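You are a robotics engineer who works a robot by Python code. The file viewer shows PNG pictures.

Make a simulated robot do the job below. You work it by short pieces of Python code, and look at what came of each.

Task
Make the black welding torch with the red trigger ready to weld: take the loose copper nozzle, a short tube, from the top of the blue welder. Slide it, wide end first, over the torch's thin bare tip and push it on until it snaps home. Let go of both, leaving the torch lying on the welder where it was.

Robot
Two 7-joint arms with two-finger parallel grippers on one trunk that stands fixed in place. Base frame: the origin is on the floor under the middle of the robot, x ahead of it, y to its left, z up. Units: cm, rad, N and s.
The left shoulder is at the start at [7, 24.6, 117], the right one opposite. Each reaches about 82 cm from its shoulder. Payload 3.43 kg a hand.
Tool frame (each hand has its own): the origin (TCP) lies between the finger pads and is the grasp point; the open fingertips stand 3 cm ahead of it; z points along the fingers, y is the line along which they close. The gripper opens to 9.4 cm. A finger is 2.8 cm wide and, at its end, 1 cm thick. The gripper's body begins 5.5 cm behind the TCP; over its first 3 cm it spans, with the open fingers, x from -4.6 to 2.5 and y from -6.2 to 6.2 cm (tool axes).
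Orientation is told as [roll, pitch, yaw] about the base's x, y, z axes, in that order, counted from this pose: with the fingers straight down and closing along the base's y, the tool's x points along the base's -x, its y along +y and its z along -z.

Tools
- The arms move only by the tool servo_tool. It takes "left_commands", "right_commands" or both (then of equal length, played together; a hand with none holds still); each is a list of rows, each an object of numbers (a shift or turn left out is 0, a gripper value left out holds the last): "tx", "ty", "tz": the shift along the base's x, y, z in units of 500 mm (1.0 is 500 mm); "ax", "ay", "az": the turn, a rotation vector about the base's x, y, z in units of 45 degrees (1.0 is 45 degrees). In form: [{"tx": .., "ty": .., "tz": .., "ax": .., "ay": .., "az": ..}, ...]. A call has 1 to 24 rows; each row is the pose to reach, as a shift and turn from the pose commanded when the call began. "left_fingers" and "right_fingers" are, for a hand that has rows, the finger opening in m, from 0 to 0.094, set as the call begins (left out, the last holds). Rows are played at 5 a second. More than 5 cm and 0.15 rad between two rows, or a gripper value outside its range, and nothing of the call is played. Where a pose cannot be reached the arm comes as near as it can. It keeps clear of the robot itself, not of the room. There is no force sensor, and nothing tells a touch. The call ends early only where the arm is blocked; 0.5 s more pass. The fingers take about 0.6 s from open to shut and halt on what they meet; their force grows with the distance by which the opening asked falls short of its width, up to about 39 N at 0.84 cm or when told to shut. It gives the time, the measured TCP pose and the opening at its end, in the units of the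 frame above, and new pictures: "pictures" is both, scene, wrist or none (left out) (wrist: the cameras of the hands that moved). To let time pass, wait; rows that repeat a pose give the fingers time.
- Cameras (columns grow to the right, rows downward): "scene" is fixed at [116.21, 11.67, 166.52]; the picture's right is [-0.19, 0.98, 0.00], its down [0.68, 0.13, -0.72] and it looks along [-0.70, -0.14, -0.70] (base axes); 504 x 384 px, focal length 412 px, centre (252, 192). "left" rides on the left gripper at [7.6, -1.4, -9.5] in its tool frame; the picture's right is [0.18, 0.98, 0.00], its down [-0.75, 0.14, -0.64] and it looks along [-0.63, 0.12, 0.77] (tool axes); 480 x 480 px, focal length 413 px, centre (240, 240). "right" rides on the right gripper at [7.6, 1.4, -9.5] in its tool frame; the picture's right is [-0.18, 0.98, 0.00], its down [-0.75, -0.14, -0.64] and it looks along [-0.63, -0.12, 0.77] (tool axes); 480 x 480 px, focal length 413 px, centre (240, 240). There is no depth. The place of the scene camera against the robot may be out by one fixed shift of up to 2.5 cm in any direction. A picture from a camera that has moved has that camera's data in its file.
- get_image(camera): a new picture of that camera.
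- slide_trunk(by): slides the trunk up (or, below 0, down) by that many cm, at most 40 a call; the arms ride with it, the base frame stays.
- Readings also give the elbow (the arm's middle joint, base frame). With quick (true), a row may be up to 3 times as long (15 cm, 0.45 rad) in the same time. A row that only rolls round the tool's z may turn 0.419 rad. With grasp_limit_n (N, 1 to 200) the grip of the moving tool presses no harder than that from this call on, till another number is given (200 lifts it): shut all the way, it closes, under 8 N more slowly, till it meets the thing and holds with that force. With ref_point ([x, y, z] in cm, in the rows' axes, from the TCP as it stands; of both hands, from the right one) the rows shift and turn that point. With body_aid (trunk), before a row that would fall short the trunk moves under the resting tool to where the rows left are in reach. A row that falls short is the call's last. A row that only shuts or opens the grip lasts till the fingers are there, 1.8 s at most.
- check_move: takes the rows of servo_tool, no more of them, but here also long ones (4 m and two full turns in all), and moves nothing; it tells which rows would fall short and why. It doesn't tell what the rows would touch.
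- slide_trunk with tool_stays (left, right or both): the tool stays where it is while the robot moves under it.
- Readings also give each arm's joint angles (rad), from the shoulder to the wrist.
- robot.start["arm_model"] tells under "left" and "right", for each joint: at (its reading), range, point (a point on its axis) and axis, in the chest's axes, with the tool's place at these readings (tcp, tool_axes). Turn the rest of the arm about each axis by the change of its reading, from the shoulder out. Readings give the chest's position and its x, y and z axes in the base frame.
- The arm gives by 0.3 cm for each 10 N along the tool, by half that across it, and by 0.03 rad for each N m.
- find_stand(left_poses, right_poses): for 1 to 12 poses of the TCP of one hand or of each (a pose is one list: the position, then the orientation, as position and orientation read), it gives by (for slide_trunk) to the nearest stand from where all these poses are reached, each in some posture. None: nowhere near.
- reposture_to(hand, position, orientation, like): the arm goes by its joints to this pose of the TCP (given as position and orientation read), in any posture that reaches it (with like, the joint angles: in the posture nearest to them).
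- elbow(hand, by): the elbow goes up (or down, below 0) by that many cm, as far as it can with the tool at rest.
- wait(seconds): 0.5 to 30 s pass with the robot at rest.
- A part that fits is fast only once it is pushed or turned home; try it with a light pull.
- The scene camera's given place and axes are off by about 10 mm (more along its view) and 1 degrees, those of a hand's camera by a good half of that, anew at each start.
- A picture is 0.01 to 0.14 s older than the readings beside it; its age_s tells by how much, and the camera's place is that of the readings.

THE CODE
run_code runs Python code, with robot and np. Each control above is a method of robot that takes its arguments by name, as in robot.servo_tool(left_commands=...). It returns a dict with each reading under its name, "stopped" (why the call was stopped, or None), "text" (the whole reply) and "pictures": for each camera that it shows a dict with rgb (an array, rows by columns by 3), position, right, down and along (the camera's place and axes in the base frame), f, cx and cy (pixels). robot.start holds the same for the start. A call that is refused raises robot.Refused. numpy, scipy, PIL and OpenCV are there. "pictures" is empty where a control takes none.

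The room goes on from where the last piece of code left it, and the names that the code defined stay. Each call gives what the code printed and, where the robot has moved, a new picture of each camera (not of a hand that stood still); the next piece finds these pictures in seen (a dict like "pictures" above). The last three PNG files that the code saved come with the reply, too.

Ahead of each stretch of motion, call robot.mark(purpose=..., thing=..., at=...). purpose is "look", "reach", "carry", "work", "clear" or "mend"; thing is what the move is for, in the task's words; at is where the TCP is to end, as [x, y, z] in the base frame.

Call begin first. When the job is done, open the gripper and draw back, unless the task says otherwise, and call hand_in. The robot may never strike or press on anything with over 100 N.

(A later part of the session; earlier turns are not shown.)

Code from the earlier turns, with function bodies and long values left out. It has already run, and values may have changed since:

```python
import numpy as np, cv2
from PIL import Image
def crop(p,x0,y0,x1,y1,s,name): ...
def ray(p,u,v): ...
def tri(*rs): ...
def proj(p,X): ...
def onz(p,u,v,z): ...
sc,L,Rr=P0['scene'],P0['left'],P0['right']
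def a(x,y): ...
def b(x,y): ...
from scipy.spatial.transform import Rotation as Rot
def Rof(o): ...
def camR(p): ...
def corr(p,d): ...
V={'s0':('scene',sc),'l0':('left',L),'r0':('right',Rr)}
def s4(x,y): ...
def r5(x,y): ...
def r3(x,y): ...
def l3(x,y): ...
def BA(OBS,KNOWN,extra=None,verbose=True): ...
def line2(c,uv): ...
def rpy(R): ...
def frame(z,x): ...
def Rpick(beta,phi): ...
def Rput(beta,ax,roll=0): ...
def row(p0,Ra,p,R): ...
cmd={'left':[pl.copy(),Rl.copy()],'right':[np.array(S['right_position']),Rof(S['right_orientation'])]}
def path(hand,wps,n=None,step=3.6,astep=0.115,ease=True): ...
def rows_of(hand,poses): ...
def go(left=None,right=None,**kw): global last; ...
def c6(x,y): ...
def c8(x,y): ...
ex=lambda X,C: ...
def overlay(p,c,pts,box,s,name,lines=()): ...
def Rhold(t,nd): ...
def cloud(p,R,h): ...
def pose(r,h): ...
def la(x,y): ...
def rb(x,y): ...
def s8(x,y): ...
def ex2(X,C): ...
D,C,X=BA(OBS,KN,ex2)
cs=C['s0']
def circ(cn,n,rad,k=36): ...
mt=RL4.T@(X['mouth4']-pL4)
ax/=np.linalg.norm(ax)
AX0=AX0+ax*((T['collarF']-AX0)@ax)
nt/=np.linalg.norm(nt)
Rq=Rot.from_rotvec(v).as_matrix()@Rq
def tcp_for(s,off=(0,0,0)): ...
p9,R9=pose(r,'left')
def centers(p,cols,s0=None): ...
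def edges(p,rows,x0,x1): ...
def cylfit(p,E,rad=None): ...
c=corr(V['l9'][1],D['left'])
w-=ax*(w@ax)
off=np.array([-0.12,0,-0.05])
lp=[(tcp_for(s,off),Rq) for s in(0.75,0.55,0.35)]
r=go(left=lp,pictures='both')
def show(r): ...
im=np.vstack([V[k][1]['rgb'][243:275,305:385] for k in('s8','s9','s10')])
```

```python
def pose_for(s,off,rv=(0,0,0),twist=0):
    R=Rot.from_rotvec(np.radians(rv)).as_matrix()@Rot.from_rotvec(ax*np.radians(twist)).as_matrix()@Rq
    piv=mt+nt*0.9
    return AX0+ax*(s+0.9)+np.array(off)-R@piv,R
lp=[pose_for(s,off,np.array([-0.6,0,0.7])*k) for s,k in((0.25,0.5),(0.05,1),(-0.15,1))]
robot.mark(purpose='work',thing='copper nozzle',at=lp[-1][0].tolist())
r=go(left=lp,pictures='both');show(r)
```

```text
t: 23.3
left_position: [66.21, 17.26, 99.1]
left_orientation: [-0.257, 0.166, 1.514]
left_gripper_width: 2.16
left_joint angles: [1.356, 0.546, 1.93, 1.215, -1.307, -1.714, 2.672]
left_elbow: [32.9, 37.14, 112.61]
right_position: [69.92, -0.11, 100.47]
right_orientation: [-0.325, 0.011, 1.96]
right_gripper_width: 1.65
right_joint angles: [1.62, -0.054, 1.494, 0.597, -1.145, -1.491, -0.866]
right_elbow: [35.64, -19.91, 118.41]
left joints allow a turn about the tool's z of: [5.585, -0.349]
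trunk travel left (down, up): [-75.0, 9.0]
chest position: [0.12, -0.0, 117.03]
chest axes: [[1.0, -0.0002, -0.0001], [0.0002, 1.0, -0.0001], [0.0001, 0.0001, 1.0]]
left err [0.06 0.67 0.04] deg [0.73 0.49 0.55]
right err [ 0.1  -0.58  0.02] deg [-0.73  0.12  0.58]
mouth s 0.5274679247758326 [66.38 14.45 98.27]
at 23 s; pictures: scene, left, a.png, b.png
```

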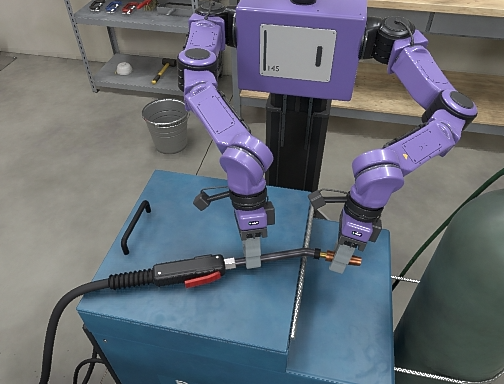

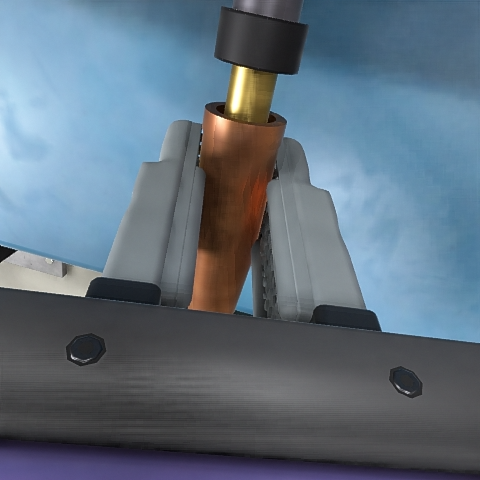

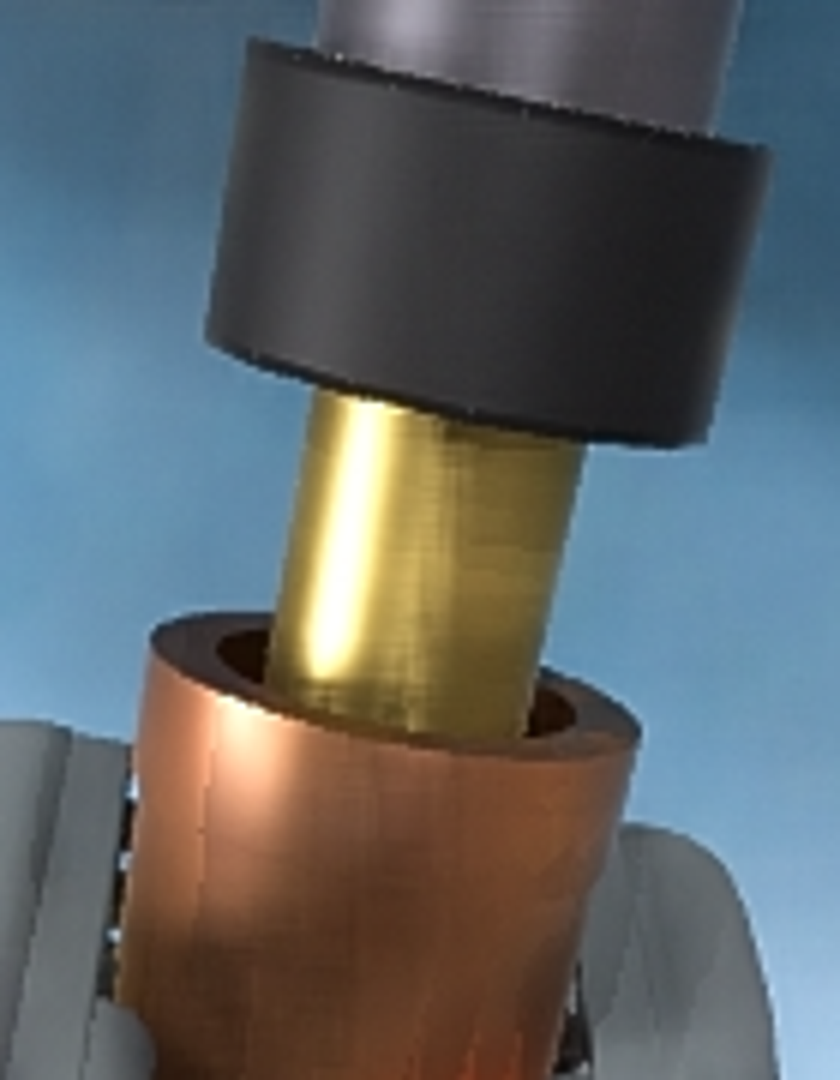

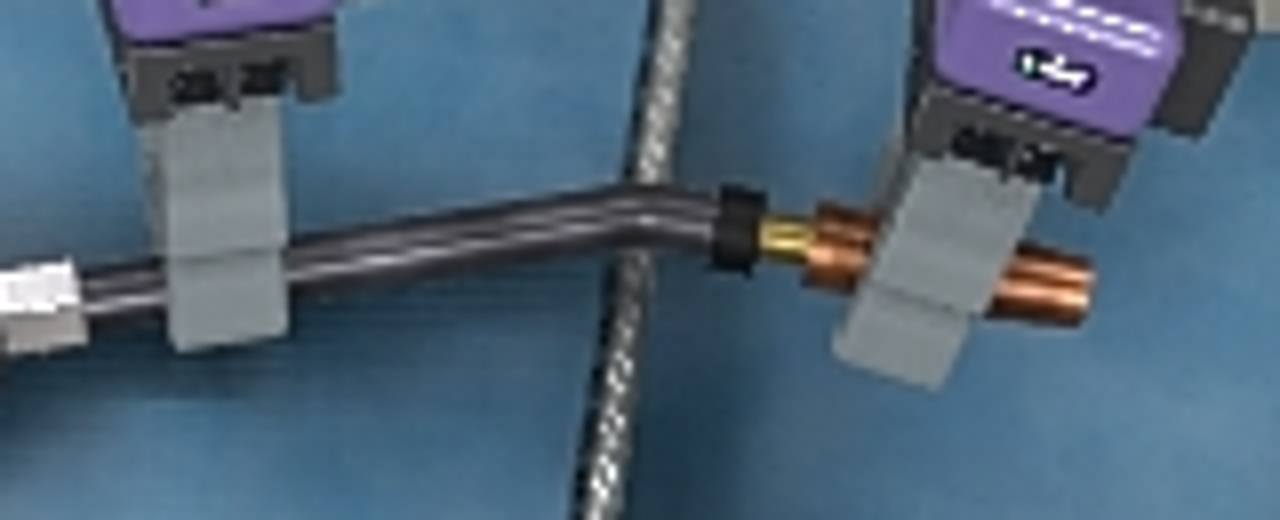

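```python
rv=np.array([-0.5,0,0.7])
lp=[pose_for(s,off,rv) for s in(-0.35,-0.6,-0.85,-1.05)]
robot.mark(purpose='work',thing='copper nozzle',at=lp[-1][0].tolist())
r=go(left=lp,pictures='both');show(r)
```

```text
t: 24.6
left_position: [66.28, 16.61, 99.15]
left_orientation: [-0.26, 0.165, 1.514]
left_gripper_width: 2.16
left_joint angles: [1.361, 0.532, 1.92, 1.213, -1.311, -1.707, 2.683]
left_elbow: [32.96, 36.89, 112.48]
right_position: [69.93, -0.1, 100.47]
right_orientation: [-0.325, 0.011, 1.96]
right_gripper_width: 1.65
right_joint angles: [1.62, -0.054, 1.494, 0.595, -1.145, -1.491, -0.864]
right_elbow: [35.64, -19.91, 118.41]
left joints allow a turn about the tool's z of: [5.585, -0.349]
trunk travel left (down, up): [-75.0, 9.0]
chest position: [0.11, 0.01, 117.03]
chest axes: [[1.0, 0.0, 0.0], [0.0, 1.0, -0.0002], [0.0, 0.0002, 1.0]]
left err [0.16 0.92 0.09] deg [0.68 0.31 0.58]
right err [ 0.11 -0.57  0.02] deg [-0.73  0.12  0.58]
mouth s -0.11880137721355333 [66.45 13.8  98.31]
at 25 s; pictures: scene, left, a.png, b.png
```

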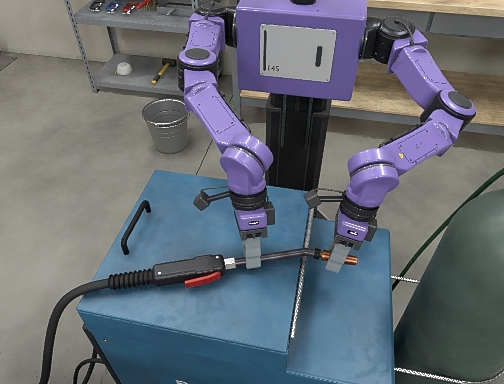

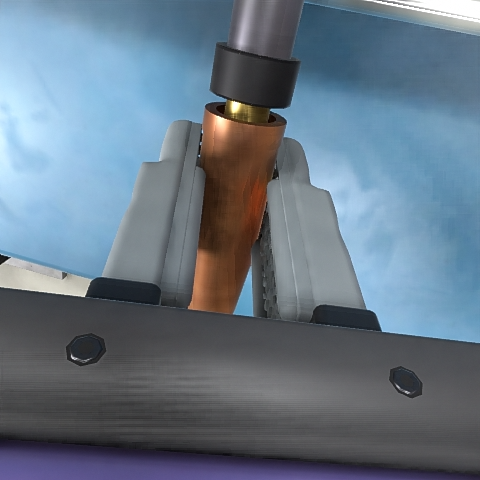

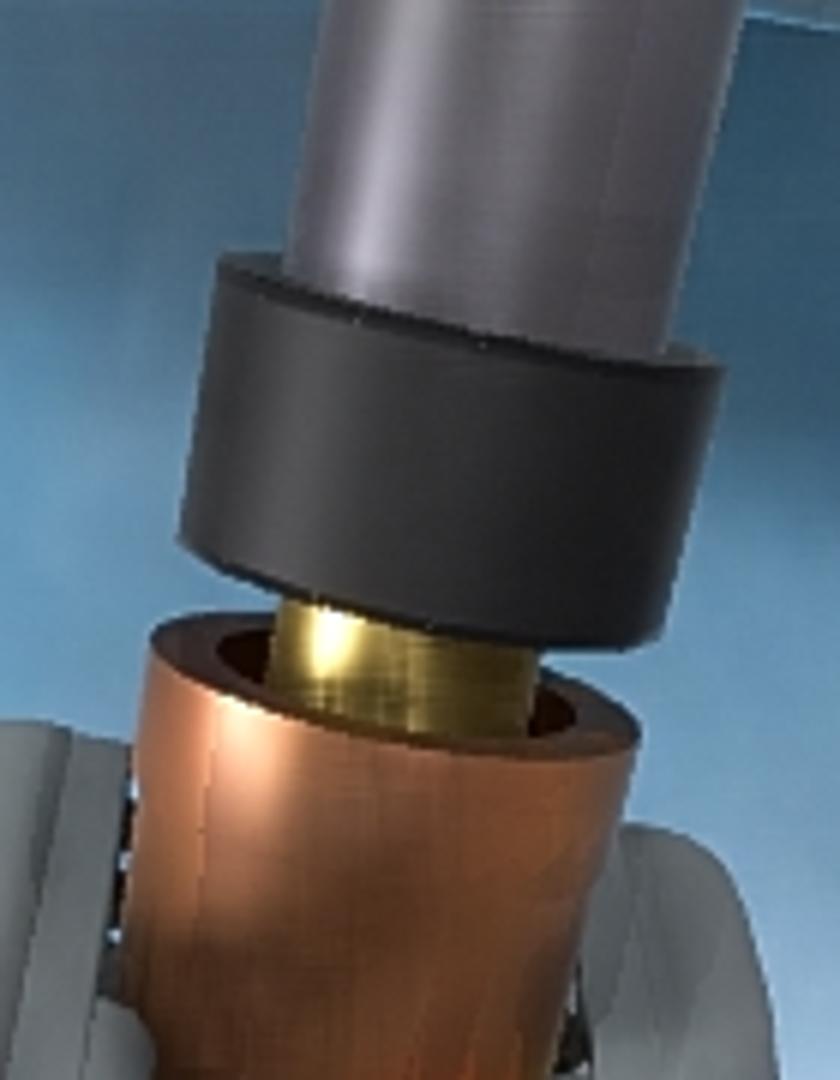

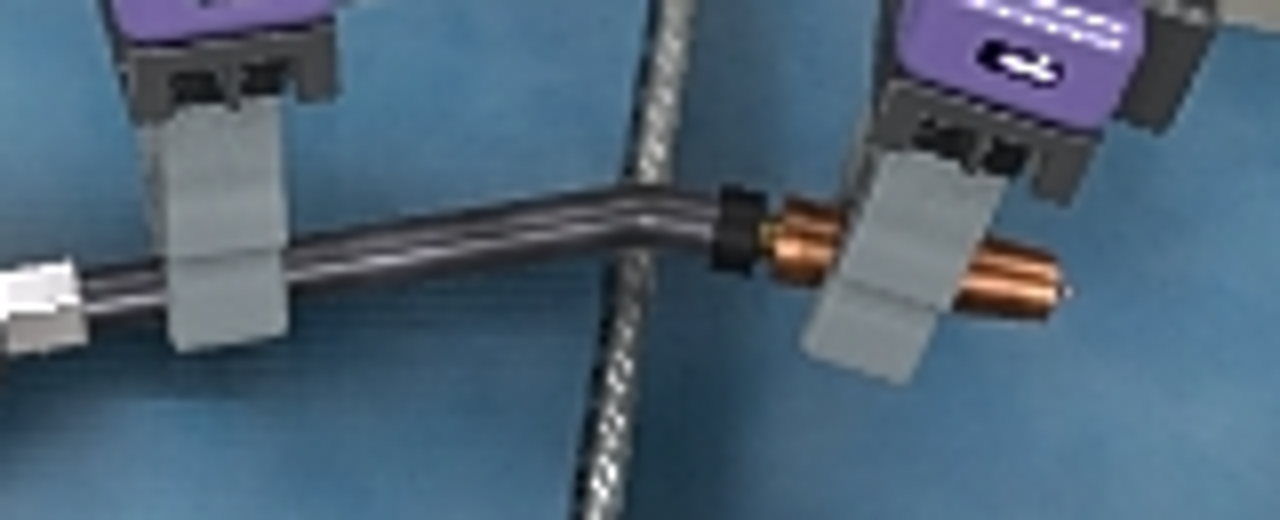

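```python
lp=[pose_for(s,off,rv) for s in(-1.25,-1.5,-1.75)]
robot.mark(purpose='work',thing='copper nozzle',at=lp[-1][0].tolist())
r=go(left=lp,pictures='both');show(r)
```

```text
t: 25.6
left_position: [66.13, 16.02, 98.99]
left_orientation: [-0.262, 0.161, 1.514]
left_gripper_width: 2.16
left_joint angles: [1.367, 0.524, 1.909, 1.216, -1.314, -1.705, 2.697]
left_elbow: [32.98, 36.84, 112.86]
right_position: [69.9, -0.13, 100.47]
right_orientation: [-0.327, 0.015, 1.964]
right_gripper_width: 1.65
right_joint angles: [1.62, -0.052, 1.496, 0.599, -1.143, -1.491, -0.867]
right_elbow: [35.29, -20.04, 118.13]
left joints allow a turn about the tool's z of: [5.585, -0.349]
trunk travel left (down, up): [-75.0, 9.0]
chest position: [0.04, 0.07, 117.1]
chest axes: [[1.0, 0.0002, 0.0002], [-0.0002, 1.0, -0.0006], [-0.0002, 0.0006, 1.0]]
left err [ 0.03  1.03 -0.07] deg [0.9  0.19 0.6 ]
right err [ 0.08 -0.6   0.02] deg [-0.9  -0.08  0.81]
mouth s -0.710234544988468 [66.3  13.21 98.14]
at 26 s; pictures: scene, left, a.png, b.png
```

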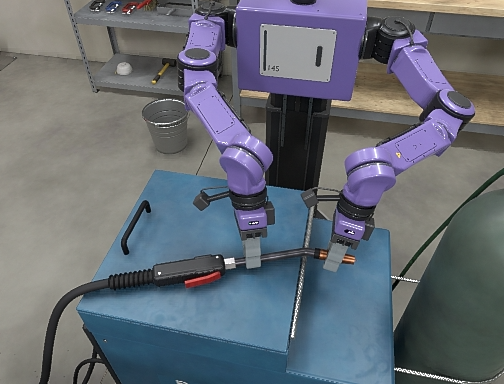

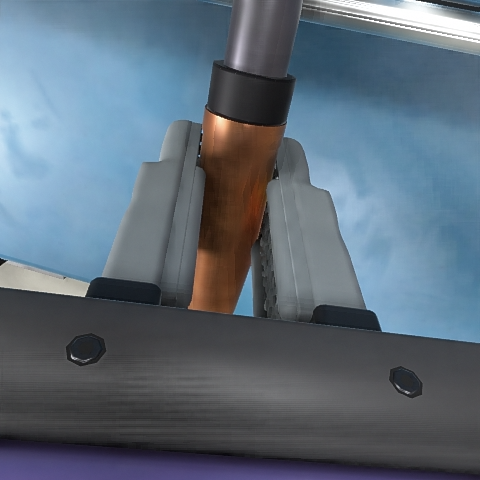

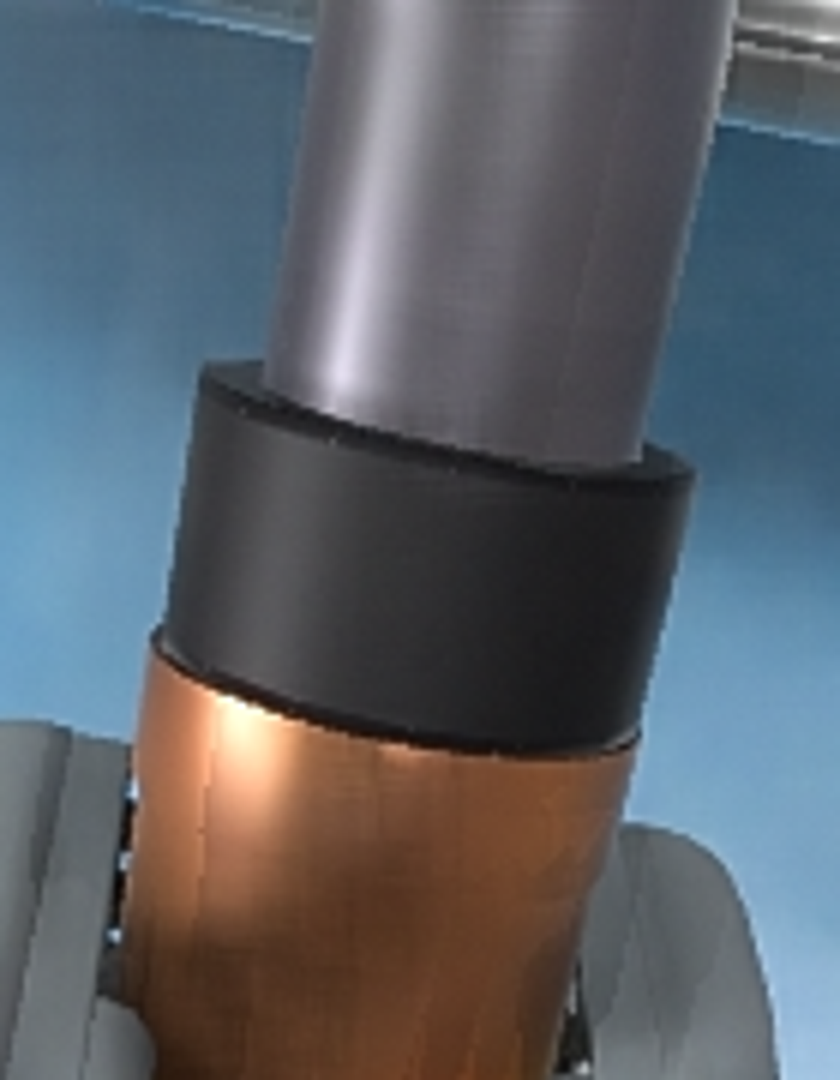

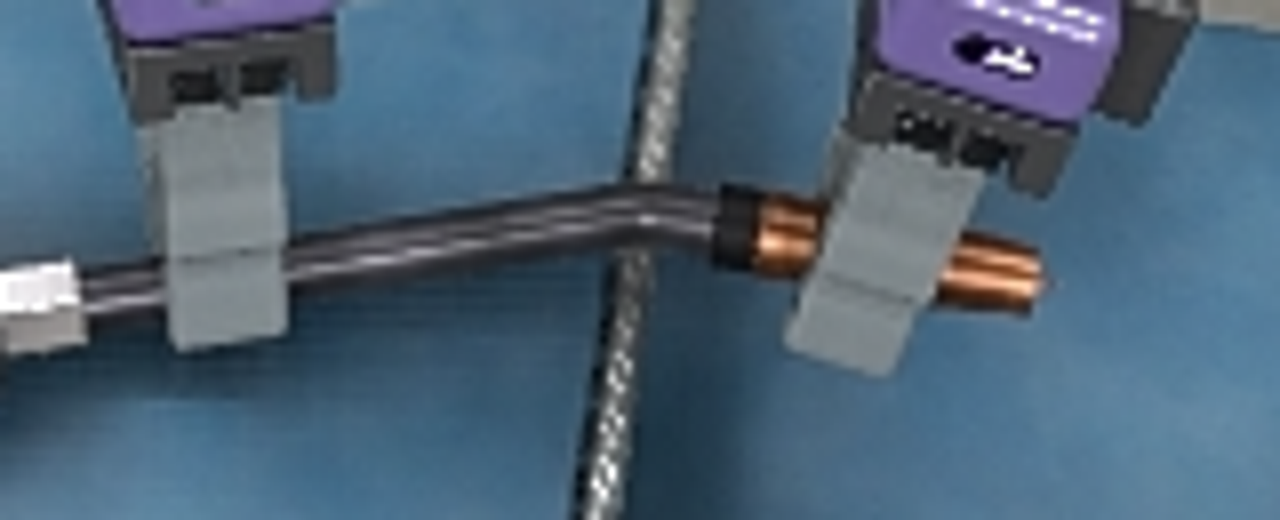

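```python
r13_=r;V['l13']=('left',r['pictures']['left'])
lp=[pose_for(s,o,rv*k) for s,k,o in((-1.3,0.8,off),(-0.7,0.5,off*0.7),(-0.1,0.1,off*0.4),(0.4,0,off*0.3))]
robot.mark(purpose='work',thing='copper nozzle',at=lp[-1][0].tolist())
r=go(left=lp,pictures='both');show(r)
```

```text
t: 26.8
left_position: [66.31, 16.76, 99.08]
left_orientation: [-0.263, 0.167, 1.493]
left_gripper_width: 2.16
left_joint angles: [1.36, 0.541, 1.93, 1.213, -1.304, -1.71, 2.655]
left_elbow: [33.1, 36.85, 112.6]
right_position: [69.77, 0.57, 100.45]
right_orientation: [-0.333, 0.005, 1.953]
right_gripper_width: 1.66
right_joint angles: [1.623, -0.061, 1.492, 0.602, -1.147, -1.48, -0.848]
right_elbow: [35.54, -20.03, 118.18]
left joints allow a turn about the tool's z of: [5.585, -0.349]
trunk travel left (down, up): [-75.0, 9.0]
chest position: [0.03, -0.13, 117.01]
chest axes: [[1.0, -0.0002, -0.0006], [0.0002, 1.0, 0.0003], [0.0006, -0.0003, 1.0]]
left err [ 0.03 -0.38 -0.03] deg [0.06 0.14 0.11]
right err [-0.05  0.1  -0.  ] deg [-0.24 -0.18  0.18]
mouth s 0.02548624502968273 [66.42 13.94 98.25]
at 27 s; pictures: scene, right, left, a.png, b.png
```

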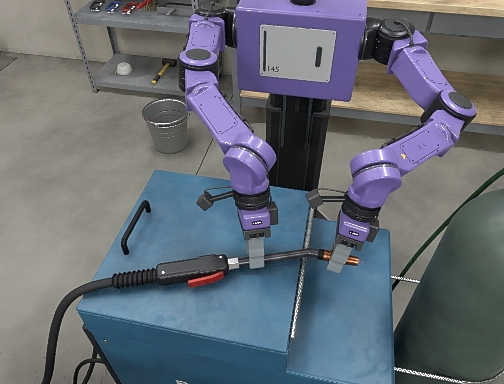

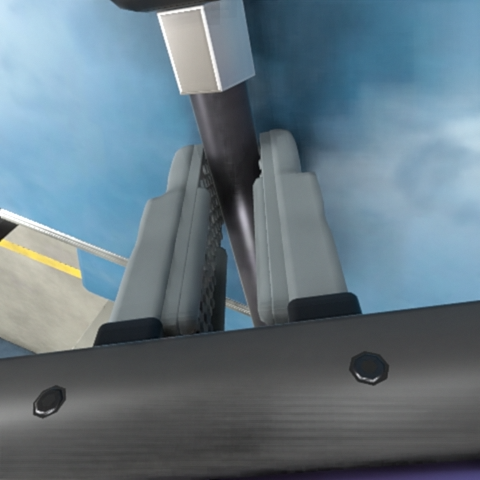

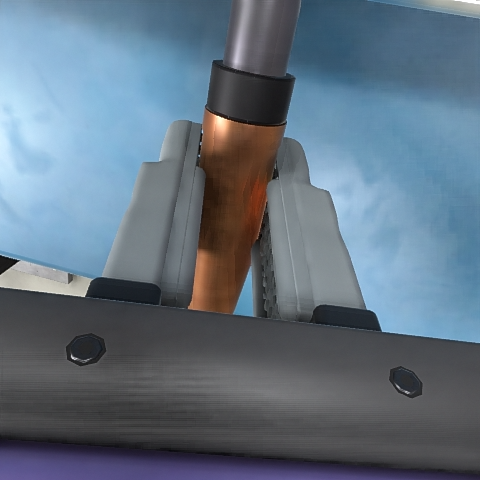

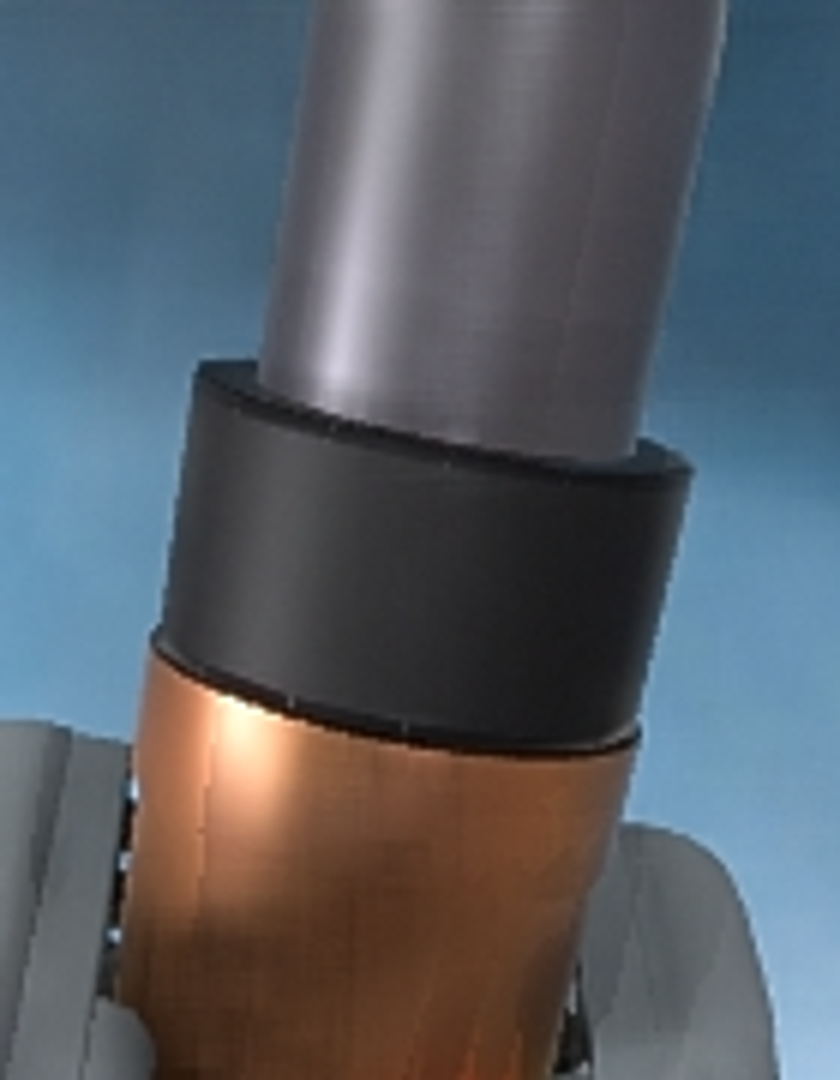

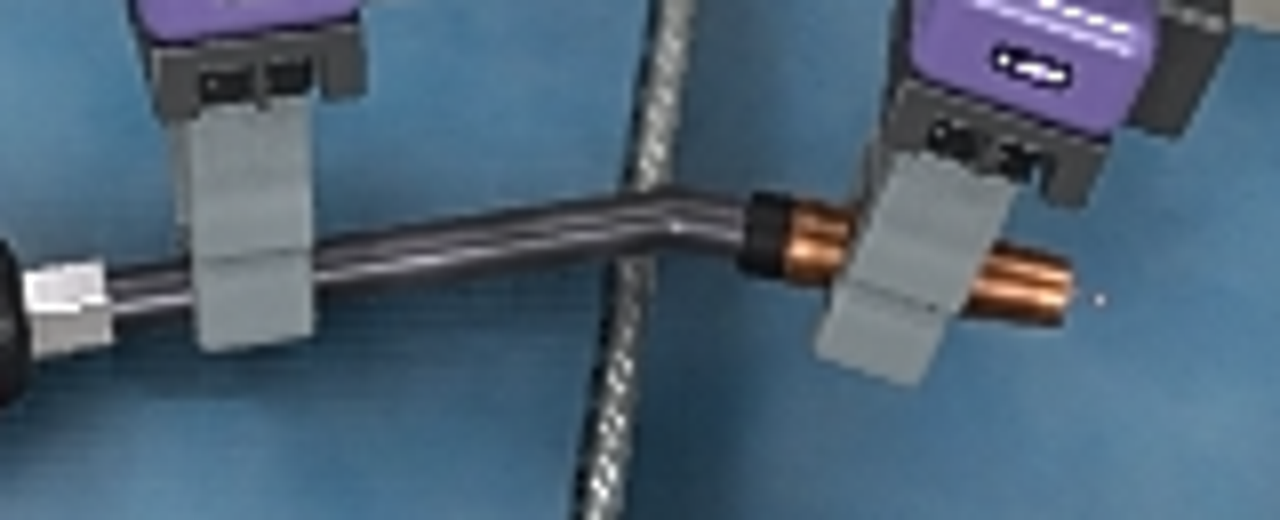

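```python
pL,RL=pose_for(0.1,off*0.3);pR_,RR_=cmd['right']
endL=pL-7*RL[:,2]+np.array([-5,0.5,8]);endR=pR_-7*RR_[:,2]+np.array([-5,-4,8])
robot.mark(purpose='clear',thing='copper nozzle and welding torch',at=endL.tolist())
r=go(left=[(pL,RL)],right=[(pR_,RR_)],left_fingers=0.045,right_fingers=0.030)
if r['left_gripper_width']>3.2 and r['right_gripper_width']>2.4:
    lp=path('left',[(pL-6*RL[:,2],RL),(endL,RL)],n=8);rp=path('right',[(pR_-6*RR_[:,2],RR_),(endR,RR_)],n=8)
    ck=robot.check_move(left_commands=rows_of('left',lp),right_commands=rows_of('right',rp));print(ck['text'])
    if 'short' not in ck['text']: r=go(left=lp,right=rp)
```

```text
t: 28.1
left_position: [66.36, 16.99, 99.09]
left_orientation: [-0.263, 0.169, 1.491]
left_gripper_width: 4.48
left_joint angles: [1.361, 0.538, 1.929, 1.204, -1.3, -1.709, 2.648]
left_elbow: [33.1, 36.85, 112.6]
right_position: [69.77, 0.43, 100.43]
right_orientation: [-0.334, -0.004, 1.952]
right_gripper_width: 2.96
right_joint angles: [1.621, -0.051, 1.494, 0.614, -1.143, -1.475, -0.846]
right_elbow: [35.63, -20.07, 118.41]
left joints allow a turn about the tool's z of: [5.585, -0.349]
right joints allow a turn about the tool's z of: [3.84, -2.094]
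trunk travel left (down, up): [-75.0, 9.0]
chest position: [-0.01, -0.09, 117.01]
chest axes: [[1.0, 0.0, -0.0002], [0.0, 1.0, 0.0], [0.0002, 0.0, 1.0]]
left err [ 0.09  0.15 -0.02] deg [-0.06  0.15 -0.01]
right err [-0.05 -0.04 -0.02] deg [ 0.26 -0.04  0.12]
every row is in reach
t: 30.1
left_position: [59.61, 18.69, 113.95]
left_orientation: [-0.266, 0.167, 1.49]
left_gripper_width: 4.48
left_joint angles: [1.609, 0.709, 1.946, 1.473, -0.937, -2.042, 2.955]
left_elbow: [30.55, 41.26, 118.79]
right_position: [62.81, -4.42, 115.06]
right_orientation: [-0.335, -0.003, 1.952]
right_gripper_width: 2.96
right_joint angles: [1.869, 0.293, 1.588, 1.155, -0.948, -1.789, -0.515]
right_elbow: [34.23, -30.13, 125.31]
left joints allow a turn about the tool's z of: [6.283, -0.175]
right joints allow a turn about the tool's z of: [4.363, -2.618]
trunk travel left (down, up): [-75.0, 9.0]
chest position: [-0.01, 0.11, 116.88]
chest axes: [[1.0, 0.0, 0.0], [0.0, 1.0, 0.0002], [0.0, -0.0002, 1.0]]
left err [0.08 0.08 0.18] deg [ 0.04 -0.03 -0.04]
right err [ 0.11 -0.05 -0.01] deg [ 0.23 -0.12  0.12]
at 30 s; pictures: scene, right, left
```

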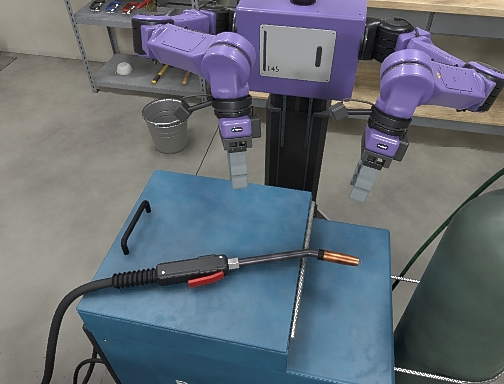

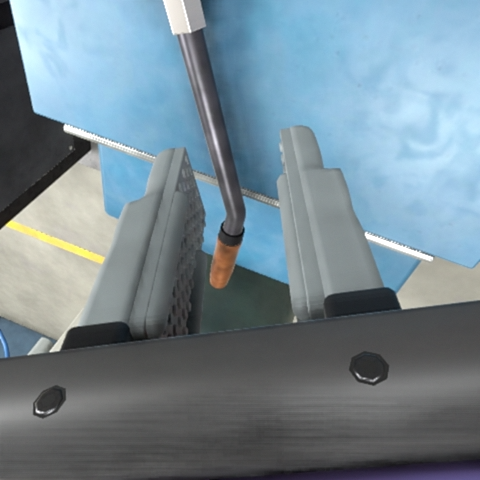

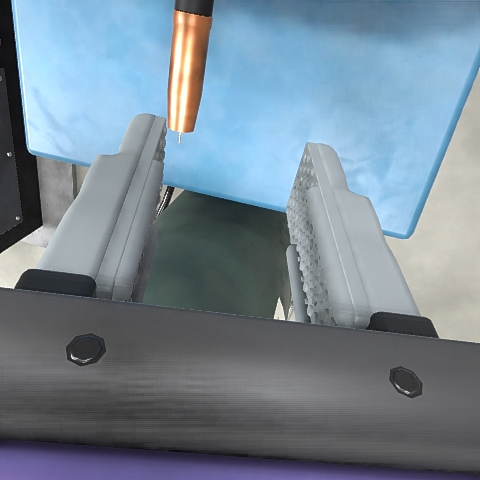

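```python
im=np.vstack([sc['rgb'][235:305,70:380],seen['scene']['rgb'][235:305,70:380]])
Image.fromarray(im).resize((310*4,140*4),Image.BICUBIC).save('a.png')
crop(seen['left'],150,0,240,155,6,'b.png')
```

```text
at 30 s; pictures: a.png, b.png
```

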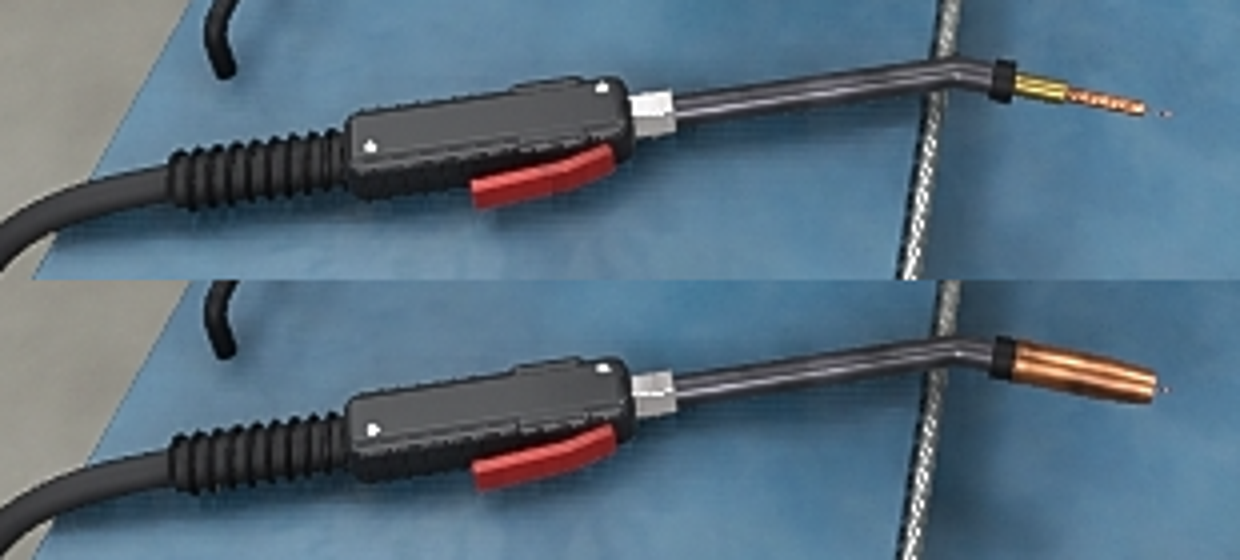

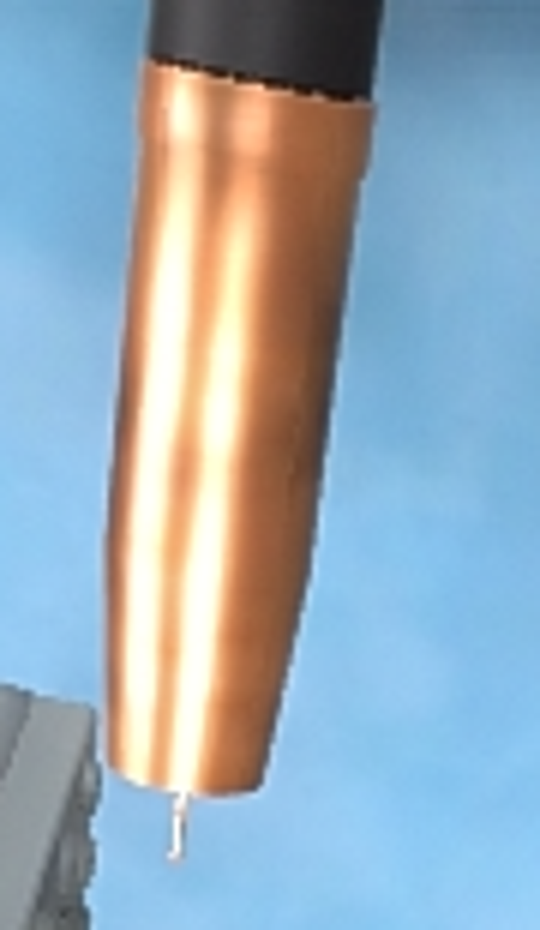

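Request:
hand_in()

```text
Handed in.
```

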